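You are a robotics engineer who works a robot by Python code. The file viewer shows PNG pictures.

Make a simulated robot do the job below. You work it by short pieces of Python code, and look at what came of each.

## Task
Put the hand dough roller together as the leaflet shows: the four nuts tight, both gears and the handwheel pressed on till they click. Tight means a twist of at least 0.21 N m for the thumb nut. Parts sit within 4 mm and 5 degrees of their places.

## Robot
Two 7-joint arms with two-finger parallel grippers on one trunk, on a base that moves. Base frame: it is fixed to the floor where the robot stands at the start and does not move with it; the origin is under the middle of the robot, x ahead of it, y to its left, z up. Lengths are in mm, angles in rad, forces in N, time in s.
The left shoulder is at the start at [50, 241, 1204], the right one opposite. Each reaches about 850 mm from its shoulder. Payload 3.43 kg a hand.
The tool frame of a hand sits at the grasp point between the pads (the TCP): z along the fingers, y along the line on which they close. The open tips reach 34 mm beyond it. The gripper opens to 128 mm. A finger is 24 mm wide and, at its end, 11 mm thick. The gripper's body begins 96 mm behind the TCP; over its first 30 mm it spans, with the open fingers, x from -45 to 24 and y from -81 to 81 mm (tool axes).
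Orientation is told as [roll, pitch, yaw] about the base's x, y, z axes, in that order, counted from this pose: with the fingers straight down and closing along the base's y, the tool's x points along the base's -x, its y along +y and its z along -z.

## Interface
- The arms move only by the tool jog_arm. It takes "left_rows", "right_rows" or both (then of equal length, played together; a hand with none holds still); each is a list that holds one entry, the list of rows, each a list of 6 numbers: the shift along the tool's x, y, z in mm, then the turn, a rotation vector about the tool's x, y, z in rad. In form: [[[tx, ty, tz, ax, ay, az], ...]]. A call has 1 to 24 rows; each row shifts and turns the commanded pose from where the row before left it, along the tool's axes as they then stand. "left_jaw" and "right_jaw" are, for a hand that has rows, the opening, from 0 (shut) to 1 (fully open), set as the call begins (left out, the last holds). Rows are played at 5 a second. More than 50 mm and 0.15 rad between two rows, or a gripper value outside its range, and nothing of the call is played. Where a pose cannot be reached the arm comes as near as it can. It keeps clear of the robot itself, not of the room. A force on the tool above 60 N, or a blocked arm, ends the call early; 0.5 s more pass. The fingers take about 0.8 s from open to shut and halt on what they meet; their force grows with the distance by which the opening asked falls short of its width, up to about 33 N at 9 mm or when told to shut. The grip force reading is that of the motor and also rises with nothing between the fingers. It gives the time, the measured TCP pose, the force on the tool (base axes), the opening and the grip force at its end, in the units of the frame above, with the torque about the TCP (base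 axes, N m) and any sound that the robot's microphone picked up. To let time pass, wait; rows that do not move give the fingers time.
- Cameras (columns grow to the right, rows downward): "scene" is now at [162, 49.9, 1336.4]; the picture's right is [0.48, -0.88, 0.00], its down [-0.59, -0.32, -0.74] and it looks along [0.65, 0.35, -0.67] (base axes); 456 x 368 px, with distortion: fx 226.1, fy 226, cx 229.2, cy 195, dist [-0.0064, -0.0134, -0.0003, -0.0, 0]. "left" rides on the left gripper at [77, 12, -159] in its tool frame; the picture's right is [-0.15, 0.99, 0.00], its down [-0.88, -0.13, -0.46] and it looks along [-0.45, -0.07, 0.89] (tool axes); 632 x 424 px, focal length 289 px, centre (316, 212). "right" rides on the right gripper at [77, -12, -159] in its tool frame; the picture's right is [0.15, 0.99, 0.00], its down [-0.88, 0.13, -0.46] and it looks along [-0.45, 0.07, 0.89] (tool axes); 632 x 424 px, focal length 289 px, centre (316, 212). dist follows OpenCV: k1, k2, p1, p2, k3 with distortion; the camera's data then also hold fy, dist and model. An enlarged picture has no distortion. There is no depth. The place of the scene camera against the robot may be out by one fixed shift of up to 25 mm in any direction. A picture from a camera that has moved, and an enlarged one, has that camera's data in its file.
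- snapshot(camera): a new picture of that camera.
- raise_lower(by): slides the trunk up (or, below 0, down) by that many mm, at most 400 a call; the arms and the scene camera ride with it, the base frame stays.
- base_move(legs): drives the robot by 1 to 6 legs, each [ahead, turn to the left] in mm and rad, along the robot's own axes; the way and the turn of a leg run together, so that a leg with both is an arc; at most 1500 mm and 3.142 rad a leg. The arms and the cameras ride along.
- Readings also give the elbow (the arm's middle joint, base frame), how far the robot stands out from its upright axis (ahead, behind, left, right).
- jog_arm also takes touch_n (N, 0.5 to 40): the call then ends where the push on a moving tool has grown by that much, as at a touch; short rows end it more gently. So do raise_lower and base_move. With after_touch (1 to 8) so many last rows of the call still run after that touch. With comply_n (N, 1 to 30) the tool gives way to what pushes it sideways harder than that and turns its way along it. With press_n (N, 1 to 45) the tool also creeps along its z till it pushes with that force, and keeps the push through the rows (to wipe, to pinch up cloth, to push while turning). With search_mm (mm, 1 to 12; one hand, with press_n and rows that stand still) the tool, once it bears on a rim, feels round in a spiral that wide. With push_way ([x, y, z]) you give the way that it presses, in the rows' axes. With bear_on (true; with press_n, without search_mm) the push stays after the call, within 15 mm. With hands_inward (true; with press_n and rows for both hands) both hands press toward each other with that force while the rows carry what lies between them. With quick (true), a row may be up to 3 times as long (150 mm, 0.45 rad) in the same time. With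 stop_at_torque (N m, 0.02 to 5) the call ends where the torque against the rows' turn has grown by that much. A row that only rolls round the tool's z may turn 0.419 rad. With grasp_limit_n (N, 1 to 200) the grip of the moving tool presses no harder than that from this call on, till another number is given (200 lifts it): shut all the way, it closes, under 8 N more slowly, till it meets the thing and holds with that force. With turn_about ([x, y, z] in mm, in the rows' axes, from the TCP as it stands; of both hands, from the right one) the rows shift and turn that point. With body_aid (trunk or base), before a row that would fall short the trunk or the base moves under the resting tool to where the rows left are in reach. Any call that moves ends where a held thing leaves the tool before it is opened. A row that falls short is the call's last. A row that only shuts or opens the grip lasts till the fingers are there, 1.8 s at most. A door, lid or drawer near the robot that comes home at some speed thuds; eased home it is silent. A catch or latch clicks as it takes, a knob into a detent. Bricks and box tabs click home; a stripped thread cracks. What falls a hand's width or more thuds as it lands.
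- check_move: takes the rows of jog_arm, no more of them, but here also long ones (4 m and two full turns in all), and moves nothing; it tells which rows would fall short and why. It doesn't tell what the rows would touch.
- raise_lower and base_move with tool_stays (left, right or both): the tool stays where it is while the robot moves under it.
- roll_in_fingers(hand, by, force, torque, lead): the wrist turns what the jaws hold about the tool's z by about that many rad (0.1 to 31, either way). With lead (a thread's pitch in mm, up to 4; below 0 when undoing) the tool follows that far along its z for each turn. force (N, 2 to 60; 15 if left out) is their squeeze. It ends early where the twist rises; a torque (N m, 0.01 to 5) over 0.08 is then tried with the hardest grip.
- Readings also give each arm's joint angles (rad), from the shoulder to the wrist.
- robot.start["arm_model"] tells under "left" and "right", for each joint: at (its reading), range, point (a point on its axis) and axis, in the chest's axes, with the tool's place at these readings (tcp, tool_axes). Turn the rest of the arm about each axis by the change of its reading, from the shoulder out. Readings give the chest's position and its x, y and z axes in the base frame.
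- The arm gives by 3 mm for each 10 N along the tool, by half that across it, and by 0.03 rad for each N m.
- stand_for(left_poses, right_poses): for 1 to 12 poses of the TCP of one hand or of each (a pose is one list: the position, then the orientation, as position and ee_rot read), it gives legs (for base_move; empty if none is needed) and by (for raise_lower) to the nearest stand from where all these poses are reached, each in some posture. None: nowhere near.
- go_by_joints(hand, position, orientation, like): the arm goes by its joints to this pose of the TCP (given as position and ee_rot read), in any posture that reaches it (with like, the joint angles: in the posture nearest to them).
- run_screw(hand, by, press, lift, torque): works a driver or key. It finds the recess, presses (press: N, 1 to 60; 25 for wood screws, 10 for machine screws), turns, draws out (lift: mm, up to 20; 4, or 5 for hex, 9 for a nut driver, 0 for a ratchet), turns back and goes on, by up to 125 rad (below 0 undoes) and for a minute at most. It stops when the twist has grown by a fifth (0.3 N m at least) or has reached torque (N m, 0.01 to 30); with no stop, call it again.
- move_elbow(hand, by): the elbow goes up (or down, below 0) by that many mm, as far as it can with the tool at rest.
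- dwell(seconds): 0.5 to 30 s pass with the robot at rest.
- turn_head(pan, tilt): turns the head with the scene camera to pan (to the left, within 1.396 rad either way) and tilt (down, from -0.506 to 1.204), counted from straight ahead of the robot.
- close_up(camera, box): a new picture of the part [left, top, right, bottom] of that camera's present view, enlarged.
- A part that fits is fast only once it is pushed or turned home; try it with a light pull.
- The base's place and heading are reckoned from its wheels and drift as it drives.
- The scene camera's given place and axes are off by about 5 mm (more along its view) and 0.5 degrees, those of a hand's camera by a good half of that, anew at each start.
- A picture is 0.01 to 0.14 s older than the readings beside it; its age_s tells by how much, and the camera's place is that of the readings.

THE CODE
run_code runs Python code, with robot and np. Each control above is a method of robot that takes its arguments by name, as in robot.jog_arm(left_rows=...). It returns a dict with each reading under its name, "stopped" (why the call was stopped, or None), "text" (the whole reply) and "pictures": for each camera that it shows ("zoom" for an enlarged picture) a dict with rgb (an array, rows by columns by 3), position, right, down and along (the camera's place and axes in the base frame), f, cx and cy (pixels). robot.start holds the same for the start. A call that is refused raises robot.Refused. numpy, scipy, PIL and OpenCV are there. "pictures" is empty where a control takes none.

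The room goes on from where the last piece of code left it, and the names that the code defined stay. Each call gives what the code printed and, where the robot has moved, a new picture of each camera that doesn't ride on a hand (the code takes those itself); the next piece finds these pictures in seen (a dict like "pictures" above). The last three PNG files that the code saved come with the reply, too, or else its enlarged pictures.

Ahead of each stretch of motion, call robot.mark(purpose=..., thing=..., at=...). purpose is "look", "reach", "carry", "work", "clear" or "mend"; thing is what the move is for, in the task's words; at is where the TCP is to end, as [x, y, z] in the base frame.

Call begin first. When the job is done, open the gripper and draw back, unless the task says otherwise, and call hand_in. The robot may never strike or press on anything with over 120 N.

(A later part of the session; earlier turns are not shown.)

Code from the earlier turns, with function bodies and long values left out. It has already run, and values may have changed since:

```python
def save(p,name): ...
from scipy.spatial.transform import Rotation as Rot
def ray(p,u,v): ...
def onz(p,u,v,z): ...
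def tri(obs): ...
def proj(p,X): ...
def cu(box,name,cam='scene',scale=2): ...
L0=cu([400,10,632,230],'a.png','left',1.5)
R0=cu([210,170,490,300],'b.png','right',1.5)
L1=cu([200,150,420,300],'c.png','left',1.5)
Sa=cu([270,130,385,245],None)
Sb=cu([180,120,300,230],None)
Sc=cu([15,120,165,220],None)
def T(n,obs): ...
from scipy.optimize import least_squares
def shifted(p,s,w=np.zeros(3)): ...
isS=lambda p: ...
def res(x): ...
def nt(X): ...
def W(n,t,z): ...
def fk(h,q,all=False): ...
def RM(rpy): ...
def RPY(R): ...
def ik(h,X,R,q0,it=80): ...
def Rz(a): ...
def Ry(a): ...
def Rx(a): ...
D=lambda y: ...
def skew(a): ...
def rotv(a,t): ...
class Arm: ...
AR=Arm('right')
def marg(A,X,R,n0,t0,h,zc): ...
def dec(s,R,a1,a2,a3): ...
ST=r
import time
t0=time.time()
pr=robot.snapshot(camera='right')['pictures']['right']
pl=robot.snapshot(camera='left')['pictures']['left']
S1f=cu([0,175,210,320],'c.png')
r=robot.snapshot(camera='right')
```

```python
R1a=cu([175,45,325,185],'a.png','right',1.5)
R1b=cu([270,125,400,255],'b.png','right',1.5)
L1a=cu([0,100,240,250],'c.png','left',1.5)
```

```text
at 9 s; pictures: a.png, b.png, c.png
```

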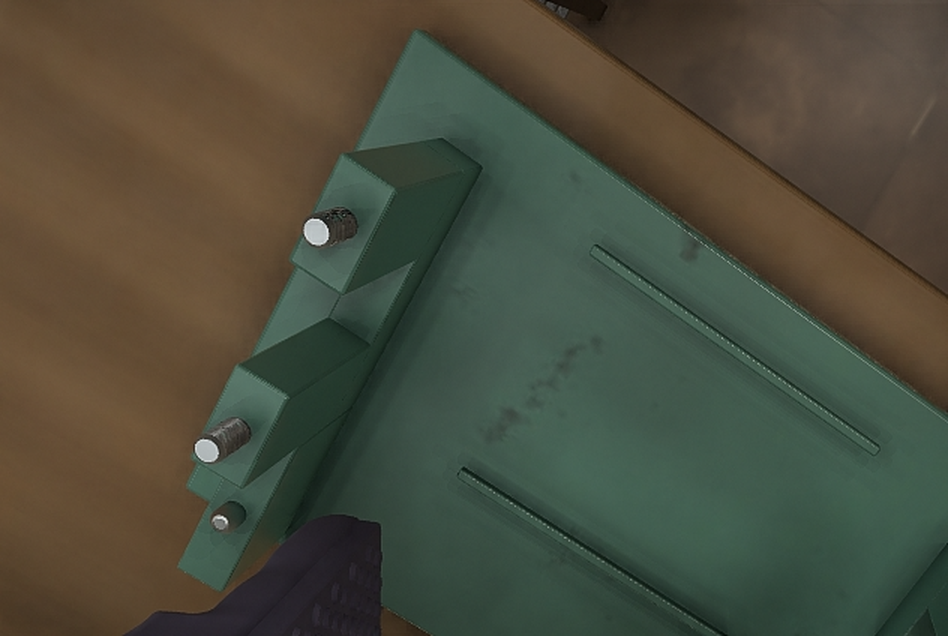

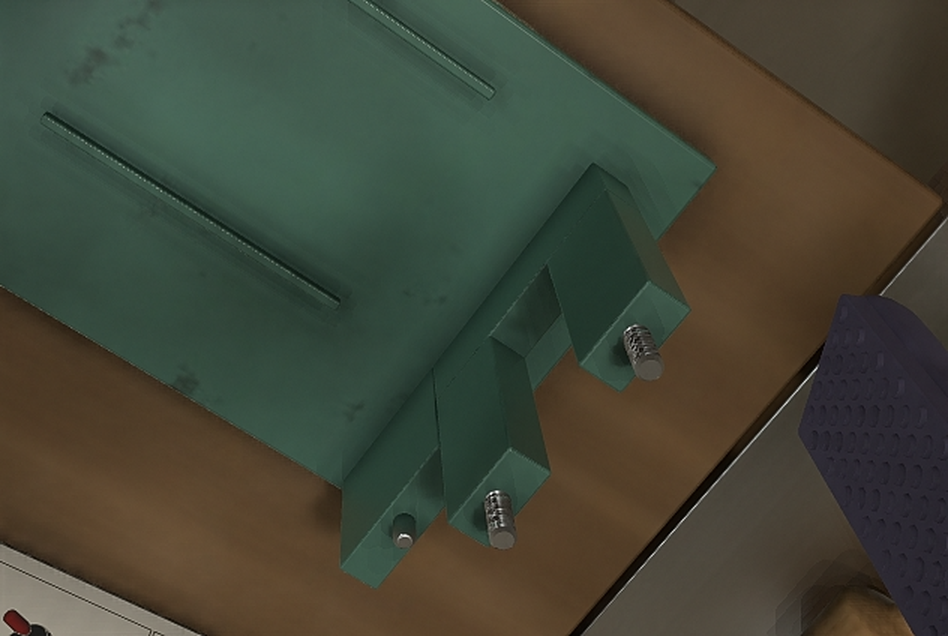

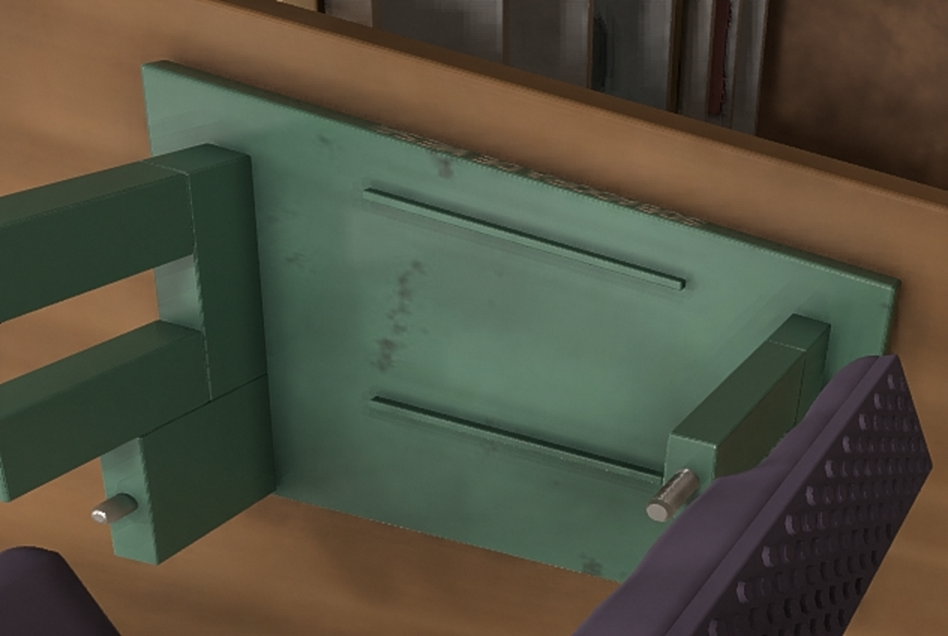

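```python
PV={}; PR={}   # values, priors (mean,sigma)
def par(n,v,s=None):
    PV[n]=float(v)
    if s is not None: PR[n]=(float(v),s)
def campar(k,st,sr,init=(0,0,0)):
    for i in range(3): par(f'{k}t{i}',init[i],st); par(f'{k}r{i}',0,sr)
campar('R',3,0.006); campar('L',3,0.006); campar('S1',14,0.012)
def corr(p,k,V=None):
    V=V or PV
    B=np.array([p['right'],p['down'],p['along']],float).T
    u,_,vt=np.linalg.svd(B); B=u@vt
    q=dict(p); q['position']=np.array(p['position'])+B@np.array([V[f'{k}t{i}'] for i in range(3)])
    B=B@Rot.from_rotvec([V[f'{k}r{i}'] for i in range(3)]).as_matrix()
    q['right'],q['down'],q['along']=B.T
    return q
for n,v in dict(fx=420,fy=610,fz=917,fyaw=0.29,sa=33,sb=110,zs=135,a1=17,a2=49,pb=9,zp=112,zsl=30,af=-66,ab=110,bl=140,br=140,ra=47,rb=60,rz=4,zr=75,ap=80,zpin=85).items(): par(n,v)
def FW(l,V=None):
    V=V or PV
    return Rz(V['fyaw'])@np.array(l,float)+[V['fx'],V['fy'],V['fz']]
def FL(X,V=None):
    V=V or PV
    return Rz(-V['fyaw'])@(np.array(X,float)-[V['fx'],V['fy'],V['fz']])
OBS=[]
def fo(p,k,lst,w=1.):
    for e,u,v in lst:
        c=compile('('+e.replace('RI','(pb-sb)').replace('RO','(-pb-sb)').replace('LI','(sb-pb)').replace('LO','(sb+pb)')+')','e','eval')
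        OBS.append((p,k,(lambda V,c=c: FW(eval(c,{},V),V)),u,v,w,e))
fo(R1a,'R',[('-sa,-sb,zs',316,231),('sa,-sb,zs',207,450),('ap,-sb,zpin',220,522),('-a2,RO,zp',343,153),('-a2,RI,zp',395,189),('-a1,RI,zp',341,294),('-a1,RO,zp',290,260),('a1,RO,zp',239,364),('a1,RI,zp',289,397),('a2,RI,zp',240,487),('ab,RO,zr',178,566),('ab,RI,zr',222,592),('-a2,RI,0',482,167),('-a2,RO,0',443,138),('-a1,RI,zsl',415,260),('a1,RI,zsl',370,344),('a1,RO,zsl',330,317),('af,-br,0',414,32),('-ra,-rb,rz',594,250),('-ra,rb,rz',877,451),('ra,-rb,rz',461,474)])
fo(R1b,'R',[('-sa,sb,zs',649,367),('sa,sb,zs',503,537),('ap,sb,zpin',404,540),('-a2,LI,zp',649,280),('-a2,LO,zp',690,310),('-a1,LO,zp',620,391),('-a1,LI,zp',580,363),('a1,LI,zp',511,447),('a1,LO,zp',550,474),('a2,LI,zp',448,522),('ab,LI,zr',341,567),('ab,LO,zr',376,588),('ab,LI,0',342,487),('-a2,LI,0',593,163),('-a1,LI,zsl',549,264),('a1,LI,zsl',491,336),('a1,LO,zsl',526,359),('af,bl,0',714,168),('-ra,rb,rz',492,95),('ra,-rb,rz',45,119),('ra,rb,rz',338,305)])
fo(L1a,'L',[('af,-br,0',143,66),('af,bl,0',896,288),('-a2,RI,0',250,155),('-a2,RO,0',208,143),('-a1,RI,zsl',193,255),('a1,RI,zsl',202,331),('a1,RO,zsl',160,320),('ab,RI,zr',158,564),('ab,RO,zr',114,555),('ab,RI,0',276,491),('ap,-sb,zpin',99,515),('-a2,LI,zp',667,434),('-a2,LO,zp',715,446),('-sa,sb,zs',658,512),('-a2,LI,0',794,313),('-a2,LO,0',830,323),('-ra,-rb,rz',366,194),('-ra,rb,rz',682,286),('ra,-rb,rz',372,403)])
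fo(S1f,'S1',[('-sa,sb,zs',13,361),('sa,sb,zs',104,201),('-sa,-sb,zs',728,266),('sa,-sb,zs',731,128),('ap,sb,zpin',251,203),('-a2,LO,zp',20,437),('-a2,LI,zp',73,431),('-a1,LI,zp',110,348),('a1,LO,zp',107,275),('a1,LI,zp',153,270),('a2,LI,zp',185,203),('ab,LI,zr',303,169),('ab,LO,zr',267,172),('ab,LI,0',370,238),('-a2,LI,0',272,545),('-a2,LO,0',232,550),('-a1,LI,zsl',252,441),('a1,LI,zsl',277,374),('-a2,RI,zp',719,339),('-a2,RO,zp',763,334),('-a1,RO,zp',761,261),('a1,RI,zp',722,194),('a1,RO,zp',763,190),('ab,RI,zr',748,115),('ab,RO,zr',780,113),('-a2,RI,0',775,465),('-a2,RO,0',808,461),('af,bl,0',155,619),('af,-br,0',864,505),('ab,-br,0',840,180),('-ra,-rb,rz',672,479),('-ra,rb,rz',377,525),('ra,rb,rz',427,329),('ra,-rb,rz',683,295)])
def solve(free=None,obs=None,show=3.5,quiet=False):
    obs=OBS if obs is None else obs
    names=list(PV) if free is None else list(free)
    def f(x):
        V=dict(PV); V.update(zip(names,x)); cache={}; out=[]
        for p,k,fn,u,v,w,e in obs:
            key=(id(p),k)
            if key not in cache: cache[key]=k(p,V) if callable(k) else corr(p,k,V)
            out+=list((proj(cache[key],fn(V))-[u,v])*w)
        out+=[(V[n]-PR[n][0])/PR[n][1] for n in names if n in PR]
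        return np.array(out)
    s=least_squares(f,[PV[n] for n in names],loss='soft_l1',f_scale=2,x_scale='jac')
    PV.update(zip(names,map(float,s.x)))
    r=s.fun[:2*len(obs)].reshape(-1,2)
    sd=np.sqrt(np.diag(np.linalg.pinv(s.jac.T@s.jac)))
    if not quiet:
        print('rms',np.sqrt((r**2).mean()).round(2))
        for o,e in zip(obs,r):
            if np.hypot(*e)>show: print('  off',o[1] if not callable(o[1]) else '',o[6],o[3:5],e)
    return dict(zip(names,sd))
def showp(names,sd=None):
    print(', '.join(f'{n}={PV[n]:.4f}' if abs(PV[n])<1.0 else f'{n}={PV[n]:.1f}' for n in names))
    if sd: print('  sd',', '.join(f'{n}={sd[n]:.2g}' for n in names if n in sd))
sd=solve(); showp(PV,sd)
```

```text
rms 1.17
  off R ab,LI,0 (342, 487) [ 2.17 -4.69]
  off L af,bl,0 (896, 288) [-4.33  1.62]
  off S1 ab,LI,0 (370, 238) [-1.31  4.59]
Rt0=0.6413, Rr0=0.0042, Rt1=1.0, Rr1=0.0006, Rt2=0.2149, Rr2=0.0003, Lt0=-0.3346, Lr0=-0.0000, Lt1=-0.7824, Lr1=-0.0050, Lt2=-0.1194, Lr2=-0.0015, S1t0=12.1, S1r0=-0.0112, S1t1=-3.7, S1r1=0.0013, S1t2=3.8, S1r2=0.0011, fx=411.7, fy=604.2, fz=926.2, fyaw=0.3000, sa=31.6, sb=109.1, zs=132.1, a1=15.8, a2=46.1, pb=7.3, zp=110.3, zsl=30.0, af=-68.4, ab=104.9, bl=137.1, br=137.8, ra=45.7, rb=58.8, rz=3.0, zr=60.2, ap=77.1, zpin=72.1
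  sd Rt0=2.9, Rr0=0.0012, Rt1=2.2, Rr1=0.0021, Rt2=2.2, Rr2=0.0035, Lt0=3, Lr0=0.0018, Lt1=2.3, Lr1=0.0025, Lt2=2.2, Lr2=0.0036, S1t0=4.3, S1r0=0.0015, S1t1=2.4, S1r1=0.0031, S1t2=2.4, S1r2=0.0031, fx=3.6, fy=2.3, fz=6.8, fyaw=0.0039, sa=0.46, sb=1.5, zs=1.9, a1=0.24, a2=0.65, pb=0.11, zp=1.6, zsl=0.54, af=0.98, ab=1.5, bl=2, br=2, ra=0.65, rb=0.84, rz=0.34, zr=0.92, ap=1.1, zpin=1.1
at 9 s; pictures: none, as the robot has not moved
```

```python
S1t=cu([245,160,385,260],'a.png')
S1r=cu([228,108,358,205],'b.png')
S1p=cu([322,112,436,238],'c.png')
```

```text
at 9 s; pictures: a.png, b.png, c.png
```

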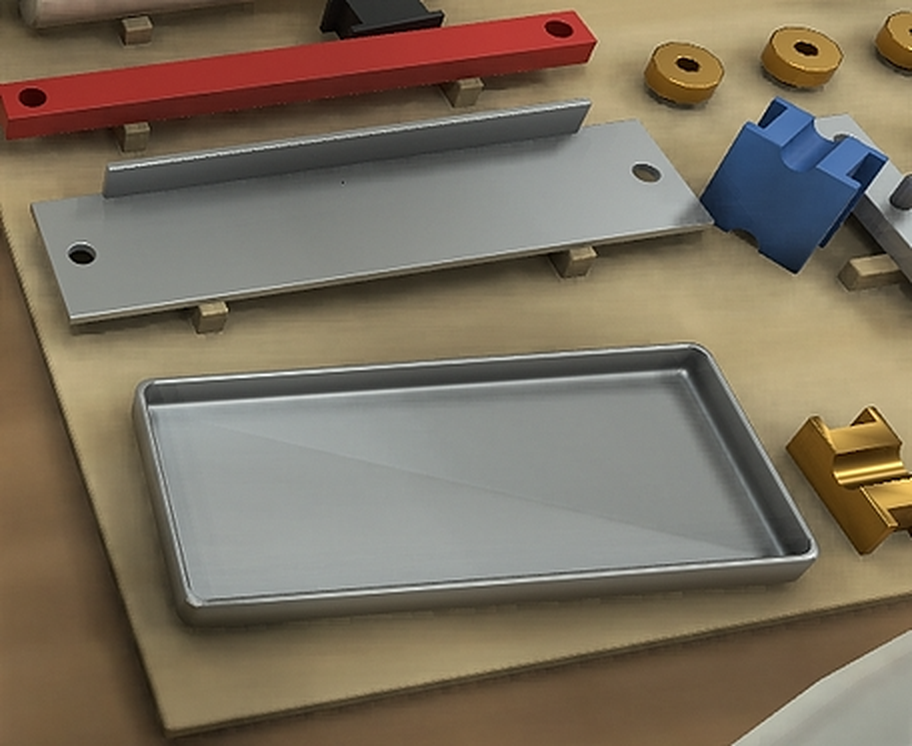

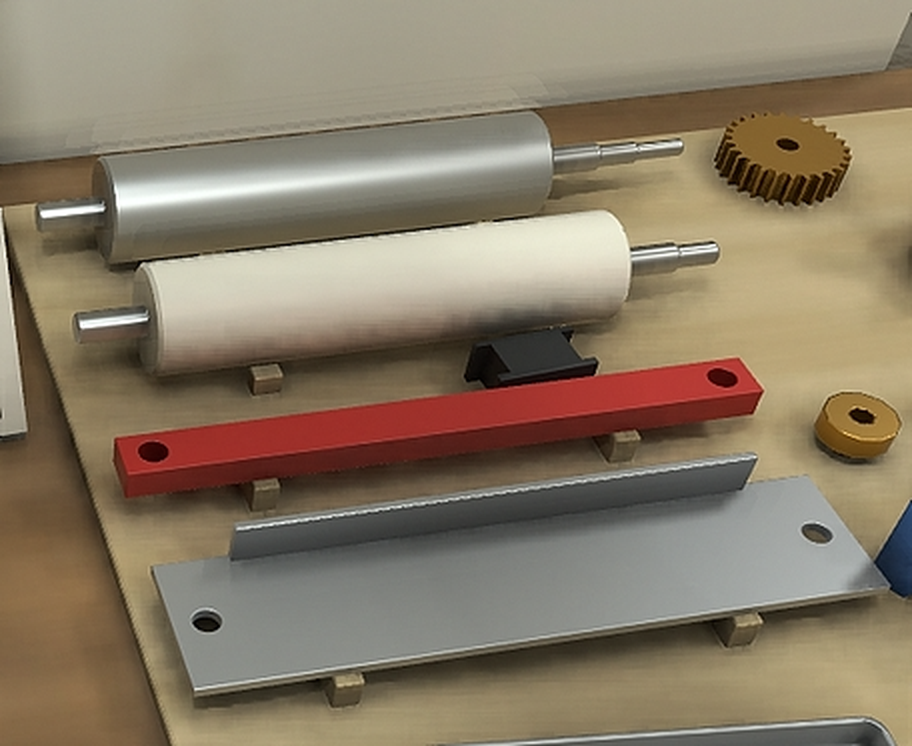

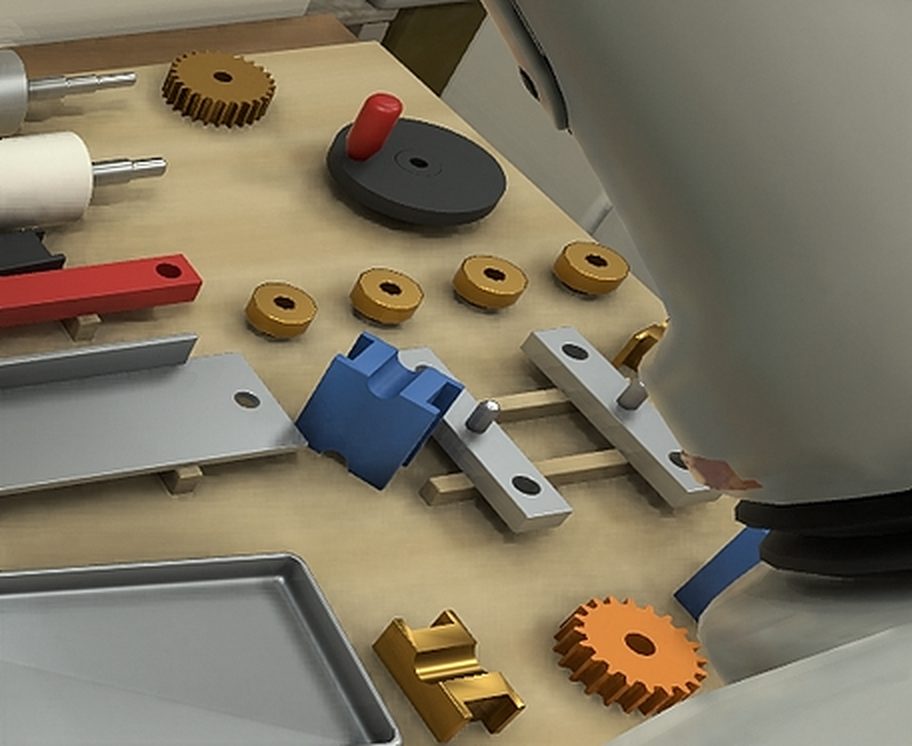

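```python
R1m=cu([0,0,190,127],'a.png','right',1.5)
R1n=cu([0,110,190,237],'b.png','right',1.5)
```

```text
at 9 s; pictures: a.png, b.png
```

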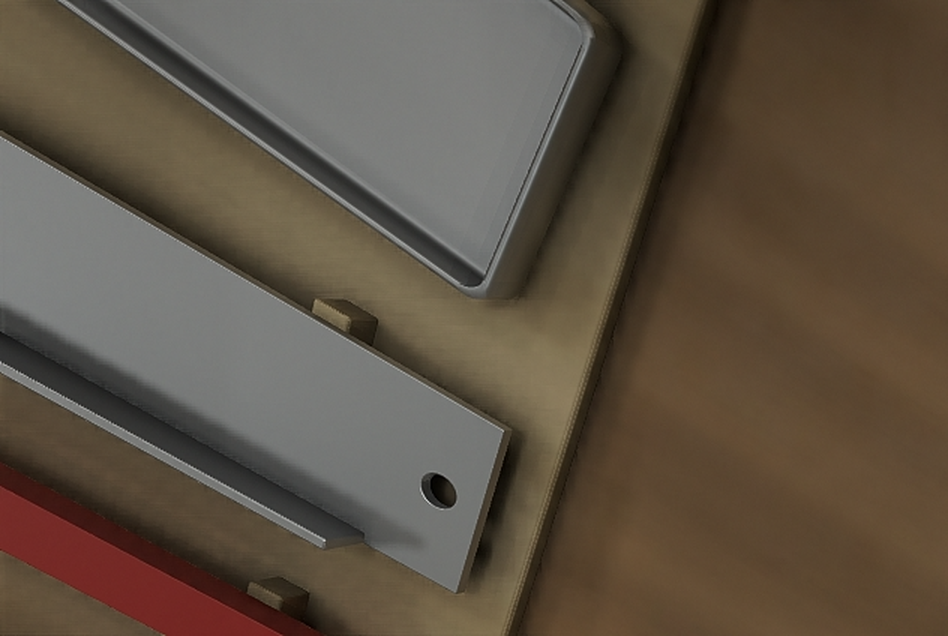

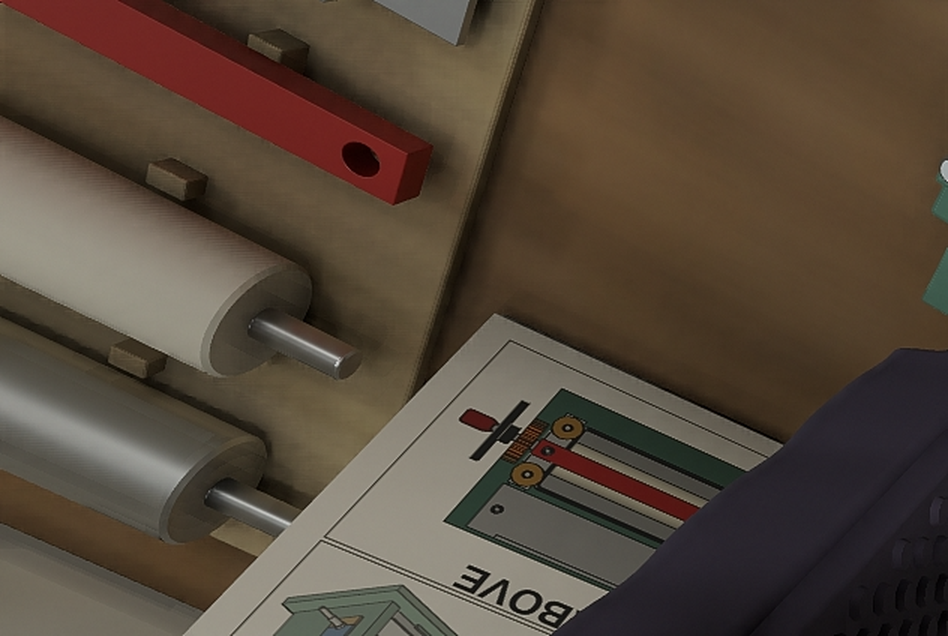

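```python
def solve(free=None,obs=None,show=3.5,quiet=False):
    obs=OBS if obs is None else obs
    names=list(PV) if free is None else list(free)
    def f(x):
        V=dict(PV); V.update(zip(names,x)); cache={}; out=[]
        for p,k,fn,u,v,w,e in obs:
            key=(id(p),k)
            if key not in cache: cache[key]=k(p,V) if callable(k) else corr(p,k,V)
            q=proj(cache[key],fn(V))
            if q.ndim==1: out+=list((q-[u,v])*w)
            else:
                d=q[1]-q[0]; d/=np.hypot(*d); out+=[(d[0]*(v-q[0,1])-d[1]*(u-q[0,0]))*w,0]
        out+=[(V[n]-PR[n][0])/PR[n][1] for n in names if n in PR]
        return np.array(out)
    s=least_squares(f,[PV[n] for n in names],loss='soft_l1',f_scale=2,x_scale='jac',max_nfev=40)
    PV.update(zip(names,map(float,s.x)))
    r=s.fun[:2*len(obs)].reshape(-1,2)
    sd=np.sqrt(np.diag(np.linalg.pinv(s.jac.T@s.jac)))
    if not quiet:
        print('rms',np.sqrt((r**2).mean()).round(2))
        for o,e in zip(obs,r):
            if np.hypot(*e)>show: print('  off',o[1] if not callable(o[1]) else '',o[6],o[3:5],e)
    return dict(zip(names,sd))
par('odx',0,8);par('ody',0,8);par('odw',0,0.02); campar('S0',14,0.012)
def old(k):
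    def g(p,V):
        q=corr(p,k,V); R=Rz(V['odw']); q['position']=R@q['position']+[V['odx'],V['ody'],0]
        for a in('right','down','along'): q[a]=R@q[a]
        return q
    return g
oR,oL,oS=old('R'),old('L'),old('S0')
KEY={id(R0):oR,id(L0):oL,id(L1):oL,id(Sa):oS,id(Sb):oS,id(Sc):oS}
for p in (R1a,R1b,R1m,R1n): KEY[id(p)]='R'
for p in (S1f,S1t,S1r,S1p): KEY[id(p)]='S1'
KEY[id(L1a)]='L'
def C(p):
    k=KEY[id(p)]; return k(p,PV) if callable(k) else corr(p,k)
def G(n,V=None):
    V=V or PV; return np.array([V[n+'.x'],V[n+'.y'],V[n+'.z']])
def fp(n,lst,w=1.):
    if n+'.x' not in PV:
        X,_=tri([(C(p),u,v) for p,u,v in lst])
        for c,x in zip('xyz',X): par(n+'.'+c,x)
    for p,u,v in lst: OBS.append((p,KEY[id(p)],(lambda V,n=n:G(n,V)),u,v,w,n))
fp('plL',[(R1m,438,490),(S1t,81,254),(S1r,206,620),(L1,748,438),(Sb,211,347)])
fp('plR',[(S1t,646,172),(S1r,817,533),(S1p,246,399),(R0,507,485),(Sb,716,400)])
fp('plFL',[(R1m,504,432),(S1t,71,318),(S1r,194,691),(L1,750,380),(Sb,169,384)])
fp('plBL',[(R1m,458,592),(S1t,31,203),(S1r,151,567)])
fp('plFR',[(S1t,714,222),(S1r,889,587),(R0,483,449),(Sb,746,446)])
fp('lipL',[(R1m,323,545),(S1r,236,526),(S1t,110,167)])
fp('redL',[(R1n,361,159),(S1t,32,97),(S1r,152,451),(Sb,250,239)])
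fp('gearO',[(S1p,640,644),(R0,341,312),(Sa,345,576)])
fp('cap1F',[(S1p,525,485),(R0,359,421),(L1,74,582),(Sa,338,435)])
fp('cap2F',[(R0,242,437),(Sa,520,457)])
fp('cap2B',[(S1p,575,351),(Sa,493,353)])
for i,(a,b) in enumerate(zip([(284,302),(392,288),(493,274),(595,260)],[(246,260),(364,272),(483,285),(604,296)])): fp(f'nut{i+1}',[(S1p,*a),(Sa,*b)])
fp('wheel',[(S1p,419,162),(Sa,485,183)])
fp('gearB',[(S1p,222,76),(S1r,788,144),(Sa,355,85)])
fp('matFL',[(S1t,168,730),(L1,622,64),(R0,918,157),(Sb,50,652)],0.5)
fp('matFR',[(R0,52,295),(Sa,820,738)],0.5)
fo(L0,oL,[('-sa,-sb,zs',583,445),('sa,-sb,zs',607,580),('af,-br,0',359,322),('-ra,-rb,rz',531,300),('-ra,rb,rz',789,187)])
fo(Sc,oS,[('-sa,-sb,zs',558,289),('sa,-sb,zs',649,204),('-sa,sb,zs',72,230),('sa,sb,zs',196,156),('af,-br,0',692,609),('af,bl,0',133,521),('ab,-br,0',866,368),('-ra,-rb,rz',549,540),('-ra,rb,rz',313,507),('ap,sb,zpin',339,226),('ap,-sb,zpin',744,273)])
def body(n,x,y,z,w):
    for c,v in zip('xyzw',(x,y,z,w)): par(n+'.'+c,v)
def BW(n,l,V=None):
    V=V or PV; return np.array(l,float)@Rz(V[n+'.w']).T+G(n,V)
def bo(n,p,lst,w=1.,L=None):
    for e,u,v in lst:
        c=compile('('+e+')','e','eval')
        (OBS if L is None else L).append((p,KEY[id(p)],(lambda V,c=c: BW(n,eval(c,{},V),V)),u,v,w,n+':'+e))
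body('tray',540,240,925,0.22); par('ta',42); par('tb',98)
eB,eF,eL,eR='(ta,-9,0),(ta,9,0)','(-ta,-9,0),(-ta,9,0)','(-9,tb,0),(9,tb,0)','(-9,-tb,0),(9,-tb,0)'
bo('tray',S1t,[(eB,160,378),(eB,680,343),(eL,139,395),(eL,188,597),(eR,712,352),(eR,816,548),(eF,205,606),(eF,805,562)],0.5)
bo('tray',L1,[(eF,180,316),(eF,615,165),(eL,633,178),(eL,688,328),(eB,678,343),(eB,265,473),(eR,168,328),(eR,250,467)],0.5)
bo('tray',R0,[(eB,545,375),(eB,715,364),(eR,531,250),(eR,533,365),(eL,902,230),(eF,545,246),(eF,890,222)],0.5)
bo('tray',R1m,[(eB,60,2),(eB,460,292),(eL,592,45),(eL,488,288)],0.5)
t0=time.time(); sd=solve(); print(time.time()-t0); showp(PV,sd)
```

```text
rms 1.07
  off R ab,LI,0 (342, 487) [ 1.26 -4.94]
  off L af,-br,0 (143, 66) [-3.51 -0.47]
  off L af,bl,0 (896, 288) [-4.17  0.99]
  off S1 ab,LI,0 (370, 238) [-1.1   4.53]
  off S1 a1,RI,zp (722, 194) [0.76 3.43]
  off  af,-br,0 (692, 609) [-5.39 -1.14]
  off  ab,-br,0 (866, 368) [-5.04  1.63]
17.37165069580078
Rt0=0.3124, Rr0=0.0041, Rt1=0.8145, Rr1=0.0038, Rt2=1.3, Rr2=0.0010, Lt0=-0.0746, Lr0=-0.0009, Lt1=-0.9437, Lr1=-0.0013, Lt2=-1.3, Lr2=0.0003, S1t0=11.0, S1r0=-0.0127, S1t1=-3.4, S1r1=0.0018, S1t2=4.1, S1r2=0.0004, fx=411.2, fy=605.1, fz=924.5, fyaw=0.2999, sa=31.7, sb=109.1, zs=132.7, a1=15.8, a2=46.1, pb=7.3, zp=110.9, zsl=30.2, af=-68.4, ab=105.0, bl=137.5, br=138.2, ra=45.6, rb=58.9, rz=3.3, zr=60.4, ap=77.3, zpin=72.1, odx=-3.1, ody=-1.3, odw=0.0040, S0t0=11.5, S0r0=-0.0135, S0t1=-1.5, S0r1=0.0021, S0t2=0.6579, S0r2=0.0026, plL.x=601.3, plL.y=362.3, plL.z=934.7, plR.x=671.6, plR.y=155.6, plR.z=934.2, plFL.x=572.6, plFL.y=364.5, plFL.z=933.3, plBL.x=623.0, plBL.y=382.3, plBL.z=934.6, plFR.x=649.7, plFR.y=135.5, plFR.z=933.2, lipL.x=632.2, lipL.y=355.4, lipL.z=948.7, redL.x=672.0, redL.y=386.2, redL.z=942.4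, gearO.x=566.4, gearO.y=38.7, gearO.z=932.5, cap1F.x=634.4, cap1F.y=59.3, cap1F.z=937.6, cap2F.x=656.7, cap2F.y=-6.6, cap2F.z=937.2, cap2B.x=716.0, cap2B.y=14.1, cap2B.z=938.5, nut1.x=738.8, nut1.y=126.5, nut1.z=932.5, nut2.x=755.3, nut2.y=76.2, nut2.z=932.8, nut3.x=774.1, nut3.y=26.2, nut3.z=931.0, nut4.x=790.4, nut4.y=-23.2, nut4.z=931.7, wheel.x=851.9, wheel.y=40.6, wheel.z=936.2, gearB.x=925.1, gearB.y=120.4, gearB.z=931.8, matFL.x=437.0, matFL.y=326.3, matFL.z=916.2, matFR.x=594.7, matFR.y=-125.8, matFR.z=908.3, tray.x=530.4, tray.y=237.2, tray.z=932.9, tray.w=0.2205, ta=41.6, tb=97.4
  sd Rt0=2.6, Rr0=0.001, Rt1=2.2, Rr1=0.0019, Rt2=2.2, Rr2=0.0033, Lt0=2.6, Lr0=0.0013, Lt1=2.2, Lr1=0.0018, Lt2=2.2, Lr2=0.0032, S1t0=3.4, S1r0=0.0012, S1t1=2.3, S1r1=0.0026, S1t2=2.3, S1r2=0.0028, fx=3.2, fy=2.2, fz=5.2, fyaw=0.0036, sa=0.35, sb=1.2, zs=1.4, a1=0.19, a2=0.5, pb=0.092, zp=1.2, zsl=0.44, af=0.74, ab=1.1, bl=1.5, br=1.5, ra=0.5, rb=0.63, rz=0.3, zr=0.72, ap=0.86, zpin=0.85, odx=2.5, ody=5.2, odw=0.0015, S0t0=2.4, S0r0=0.0019, S0t1=2.7, S0r1=0.003, S0t2=2.4, S0r2=0.0026, plL.x=5, plL.y=3.8, plL.z=5.2, plR.x=5.8, plR.y=5.7, plR.z=5.2, plFL.x=4.7, plFL.y=3.7, plFL.z=5.2, plBL.x=5.2, plBL.y=3.6, plBL.z=5.2, plFR.x=5.7, plFR.y=5.8, plFR.z=5.2, lipL.x=5.3, lipL.y=3.9, lipL.z=5.1, redL.x=5.7, redL.y=3.7, redL.z=5.1, gearO.x=5, gearO.y=6.7, gearO.z=5.2, cap1F.x=5.6, cap1F.y=6.5, cap1F.z=5.2, cap2F.x=6.4, cap2F.y=7.2, cap2F.z=5.6, cap2B.x=6.5, cap2B.y=7.1, cap2B.z=5.2, nut1.x=6.6, nut1.y=6, nut1.z=5.2, nut2.x=6.8, nut2.y=6.5, nut2.z=5.2, nut3.x=7, nut3.y=7, nut3.z=5.3, nut4.x=7.3, nut4.y=7.6, nut4.z=5.3, wheel.x=7.8, wheel.y=7, wheel.z=5.2, gearB.x=8.5, gearB.y=6.4, gearB.z=5.3, matFL.x=3.6, matFL.y=3.9, matFL.z=5.4, matFR.x=7, matFR.y=8.5, matFR.z=7.2, tray.x=4.5, tray.y=4.8,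 tray.z=5.2, tray.w=0.0045, ta=0.51, tb=1.1
at 9 s; pictures: none, as the robot has not moved
```

```python
from scipy.spatial.transform import Slerp
from scipy.interpolate import CubicSpline, PchipInterpolator
def pose(h='right'):
    return np.array(ST[h+'_position'],float), RM(ST[h+'_ee_rot'])
def upd(r):
    global ST
    if 'right_position' in r: ST=r
    return r
def brief(r,h='right'):
    X=np.array(r[h+'_position'])
    print('t',r['clock'],'stop:',r['stopped'],'| pos',X,'loc',FL(X),'rot',np.round(r[h+'_ee_rot'],3).tolist(),'F',r[h+'_contact_force'],'M',r[h+'_moment'],'w',r[h+'_width'],'gf',r[h+'_grip_force'])
    print('   q',r[h+'_joint angles'],'elbow',r[h+'_elbow'],'base',r['robot x, y, heading'],'chest',r['chest position'])
    known=('clock','left_','right_','trunk travel','robot x','stands out','chest','head pan')
    for l in r['text'].split('\n'):
        if not l.startswith(known): print('   >>',l)
def rows_from(poses,start):
    X,R=start; rows=[]
    for X2,R2 in poses:
        rows.append([float(v) for v in np.r_[R.T@(np.array(X2)-X),Rot.from_matrix(R.T@R2).as_rotvec()]]); X,R=np.array(X2,float),R2
    return rows
def path(wps,start,step=42,astep=0.135,rad=45,ease=True,nmin=1):
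    """poses along a polyline with rounded corners; wps=[(X,R or None)]"""
    Xs=[np.array(start[0],float)]; Rs=[start[1]]
    for X,R in wps: Xs.append(np.array(X,float)); Rs.append(Rs[-1] if R is None else R)
    n=len(Xs)-1; sl=Slerp(np.arange(n+1),Rot.from_matrix(np.array(Rs)))
    Ls=[max(np.linalg.norm(Xs[i+1]-Xs[i]),1e-6) for i in range(n)]
    u=np.linspace(0,n,200*n+1); P=np.stack([np.interp(u,np.arange(n+1),np.array(Xs)[:,k]) for k in range(3)],1)
    rads=rad if np.ndim(rad) else [rad]*(n-1)
    for i in range(1,n):
        r=min(rads[i-1],Ls[i-1]*.5,Ls[i]*.5)
        if r<=0: continue
        a,b=i-r/Ls[i-1],i+r/Ls[i]; A=Xs[i]+(Xs[i-1]-Xs[i])*r/Ls[i-1]; B=Xs[i]+(Xs[i+1]-Xs[i])*r/Ls[i]
        m=(u>a)&(u<b); s=np.interp(u[m],[a,i,b],[0,.5,1])[:,None]
        P[m]=(1-s)**2*A+2*s*(1-s)*Xs[i]+s**2*B
    Q=sl(u); dr=(Q[:-1].inv()*Q[1:]).magnitude(); dp=np.linalg.norm(np.diff(P,axis=0),axis=1)
    c=np.r_[0,np.cumsum(np.maximum(np.maximum(dp/step,dr/astep),1e-9))]
    N=max(nmin,int(np.ceil(c[-1]+(1.0 if ease and c[-1]>1 else 0))))
    w=np.ones(N)
    if ease and N>2: w[0]=0.6; w[-1]=0.4
    s=np.cumsum(w)/w.sum()*c[-1]; uu=np.clip(np.interp(s,c,u),0,n); uu[-1]=n
    PP=np.stack([np.interp(uu,u,P[:,k]) for k in range(3)],1)
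    return list(zip(PP,sl(uu).as_matrix()))
def chk(wps,h='right',start=None,**k):
    ps=path(wps,start or pose(h),**k); rows=rows_from(ps,pose(h))
    if len(rows)>24: 
        idx=np.unique(np.round(np.linspace(0,len(ps)-1,24)).astype(int)); rows=rows_from([ps[i] for i in idx],pose(h))
    r=robot.check_move(**{h+'_rows':[rows]}); print(len(ps),'rows:',r['text']); return r
def go(wps,h='right',jaw=None,step=42,astep=0.135,rad=45,ease=True,nmin=1,hold=0,quiet=False,**kw):
    rows=rows_from(path(wps,pose(h),step,astep,rad,ease,nmin),pose(h))+[[0.]*6]*hold
    nc=int(np.ceil(len(rows)/24)); per=int(np.ceil(len(rows)/nc))
    for i in range(0,len(rows),per):
        a={h+'_rows':[rows[i:i+per]]}
        if jaw is not None: a[h+'_jaw']=float(np.clip(jaw/128,0,1))
        r=upd(robot.jog_arm(**a,**kw))
        if r['stopped']: break
    if not quiet: brief(r,h)
    return r
def grip(w,h='right',lim=None,**kw):
    a={h+'_rows':[[[0.]*6]],h+'_jaw':float(np.clip(w/128,0,1))}
    if lim: a['grasp_limit_n']=lim
    r=upd(robot.jog_arm(**a,**kw)); brief(r,h); return r
def mark(p,t,X): robot.mark(purpose=p,thing=t,at=[round(float(v),1) for v in X])
def chest():
    return np.array(ST['chest position']),np.array(ST['chest axes']).T
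def options(X,R,A=None,q=None):
    A=A or AR; c,B=chest(); Q,mg=A.sols(B.T@(np.array(X)-c),B.T@R,144)
    if not len(mg) or mg.max()<0: return 'none'
    q=np.array(ST[A.h+'_joint angles']) if q is None else q
    ok=mg>min(0.1,mg.max()*.6); i=np.argmin(np.linalg.norm(Q[ok]-q,axis=1)); j=np.argmax(mg)
    return f'near {Q[ok][i].round(2).tolist()} best {mg.max():.2f} {Q[j].round(2).tolist()}'
tw=PV['tray.w']; tc=G('tray')
for s in (1,-1):
    R=D(tw+s*np.pi/2); R2=D(PV['fyaw']+s*np.pi/2)
    for X,RR in [(tc+[0,0,100],R),(tc+[0,0,24],R),(tc+[0,0,200],R),(FW([0,0,200]),R2),(FW([0,0,40]),R2)]: print(s,X,options(X,RR))
    chk([(tc+[0,0,100],R),(tc+[0,0,24],R),(tc+[0,0,200],R),(FW([0,0,200]),R2),(FW([0,0,40]),R2)])
```

```text
1 [ 530.35  237.17 1032.95] near [2.72, -0.35, 2.33, 2.45, -2.35, -0.8, -2.37] best 0.06 [2.75, -0.32, 2.36, 2.45, 0.75, 0.77, 0.82]
1 [530.35 237.17 956.95] near [2.59, -0.09, 2.5, 2.49, -2.1, -0.44, -2.55] best 0.03 [2.34, -0.36, 2.3, 2.49, 1.35, 0.8, 0.35]
1 [ 530.35  237.17 1132.95] near [0.45, 2.45, -0.22, 2.3, -0.74, 1.33, 2.42] best 0.22 [0.48, 2.34, -0.18, 2.3, -0.8, 1.42, 2.51]
1 [ 411.17  605.13 1124.49] near [1.78, 0.23, -1.33, 1.58, -1.36, 1.85, -2.85] best 0.59 [2.27, 0.2, -1.95, 1.58, 2.27, -1.41, 0.07]
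1 [411.17 605.13 964.49] near [1.6, 0.28, -1.61, 1.71, -1.55, 1.53, -2.83] best 0.65 [1.8, 0.25, -1.84, 1.71, 1.76, -1.33, 0.29]
29 rows: right hand would fall short: row 8, 9, 10, 11, 12, 13, 14 (row 8: joint 7 at its end (1 is at the shoulder); short by 8.0 mm and 0.017 rad; another posture of the arm reaches the last pose; with body_aid the robot looks for a place from which the rows are in reach)
-1 [ 530.35  237.17 1032.95] near [1.75, 1.72, -1.44, 2.45, -1.35, 1.78, -0.27] best 0.06 [2.75, -0.32, 2.36, 2.45, 0.75, 0.77, -2.32]
-1 [530.35 237.17 956.95] near [1.73, 1.76, -1.76, 2.49, -1.62, 1.57, -0.3] best 0.03 [2.34, -0.36, 2.3, 2.49, 1.35, 0.8, -2.79]
-1 [ 530.35  237.17 1132.95] near [0.58, 1.75, 0.02, 2.3, -1.03, 1.9, -0.27] best 0.22 [0.48, 2.34, -0.18, 2.3, -0.8, 1.42, -0.63]
-1 [ 411.17  605.13 1124.49] near [2.06, 0.25, -1.68, 1.58, -1.1, 1.59, 0.19] best 0.60 [2.27, 0.2, -1.95, 1.58, -0.87, 1.41, 0.07]
-1 [411.17 605.13 964.49] near [1.63, 0.28, -1.65, 1.71, -1.52, 1.5, 0.31] best 0.65 [1.8, 0.25, -1.84, 1.71, -1.38, 1.33, 0.29]
34 rows: every row is in reach
at 9 s; pictures: scene
```

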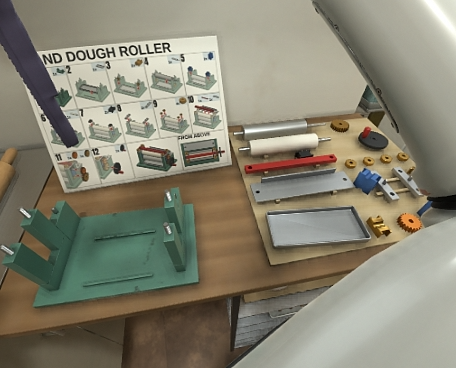

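```python
Rt=D(tw-np.pi/2)
mark('reach','tray',tc+[0,0,24])
r=go([(tc+[0,20,220],D(tw-1.1)),(tc+[0,0,110],Rt)],jaw=104,rad=90)
def shot(name=None,cam='right',box=None,scale=1.5,key=None):
    if box is None: box=[0,0,632,424] if cam!='scene' else [0,0,456,368]
    z=cu(box,name,cam,scale); KEY[id(z)]=key or {'right':'R','left':'L','scene':'S1'}[cam]; KEEP.append(z); return z
KEEP=[]
R2=shot('a.png')
```

```text
t 12.8 stop: None | pos [ 529.2  238.8 1044. ] loc [   4.54 -384.84  119.51] rot [0.0, -0.003, -1.351] F [0.3, 0.0, 0.3] M [0.0, 0.03, 0.05] w 103.6 gf 0.1
   q [2.159, 1.695, -1.782, 2.447, -1.321, 1.864, -0.236] elbow [503.3, -48.1, 1189.8] base [99.6, 327.4, 0.757] chest [98.7, 329.1, 1204.1]
   >> right joints allow a turn about the tool's z of: [3.142, -2.793]
at 13 s; pictures: scene, a.png
```

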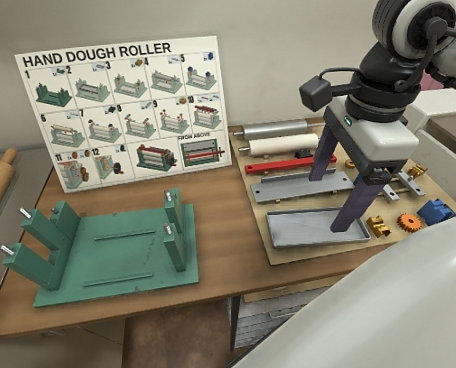

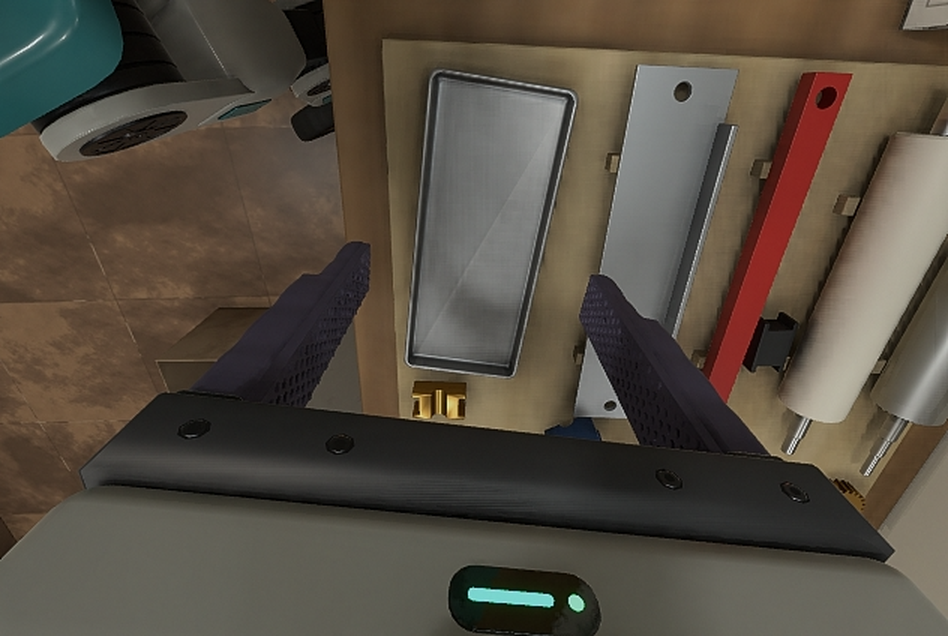

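```python
R2a=shot('a.png',box=[245,15,590,160])
R2b=shot('b.png',box=[255,180,480,300])
R2c=shot('c.png',box=[460,180,632,340])
```

```text
at 13 s; pictures: a.png, b.png, c.png
```

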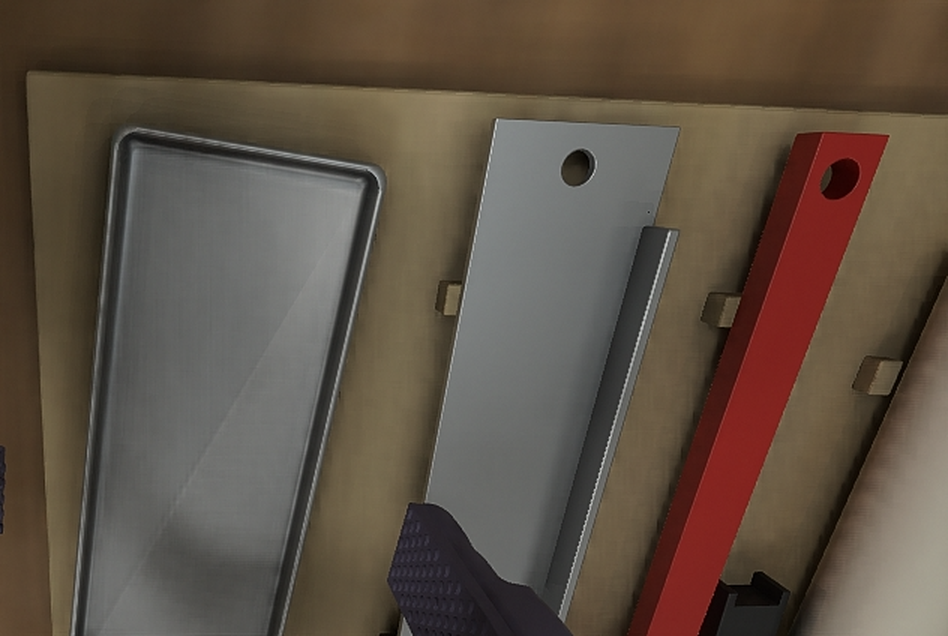

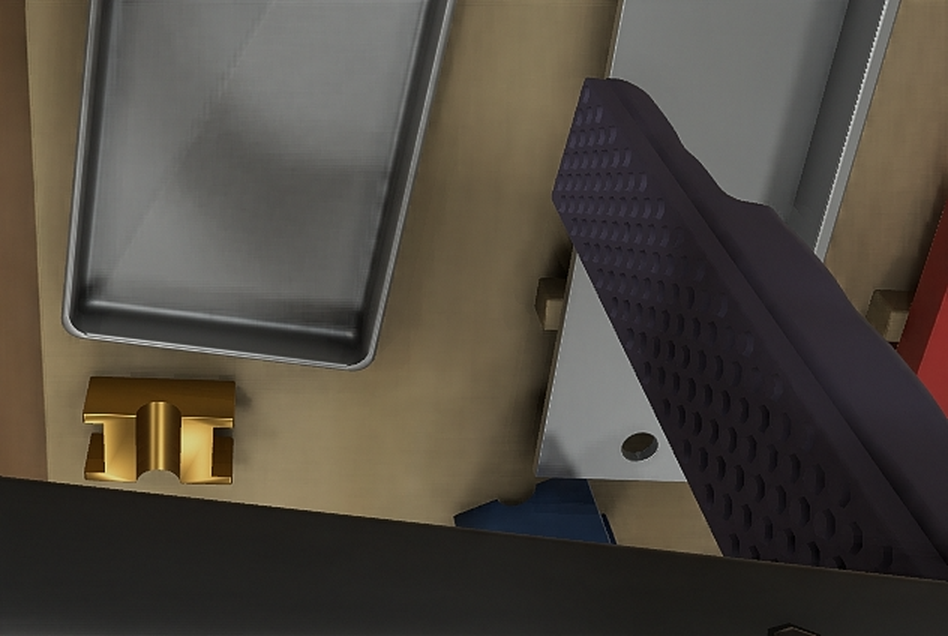

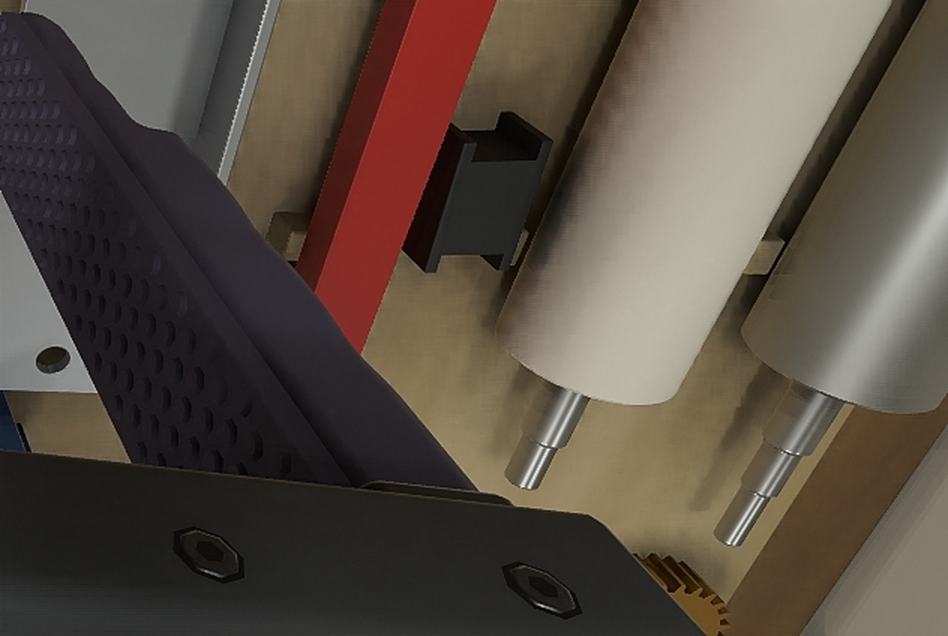

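```python
R2d=shot('a.png',box=[205,150,435,230])
R2e=shot('b.png',box=[205,150,295,230])
R2f=shot('c.png',box=[360,165,450,235])
ST2=ST
```

```text
at 13 s; pictures: a.png, b.png, c.png
```

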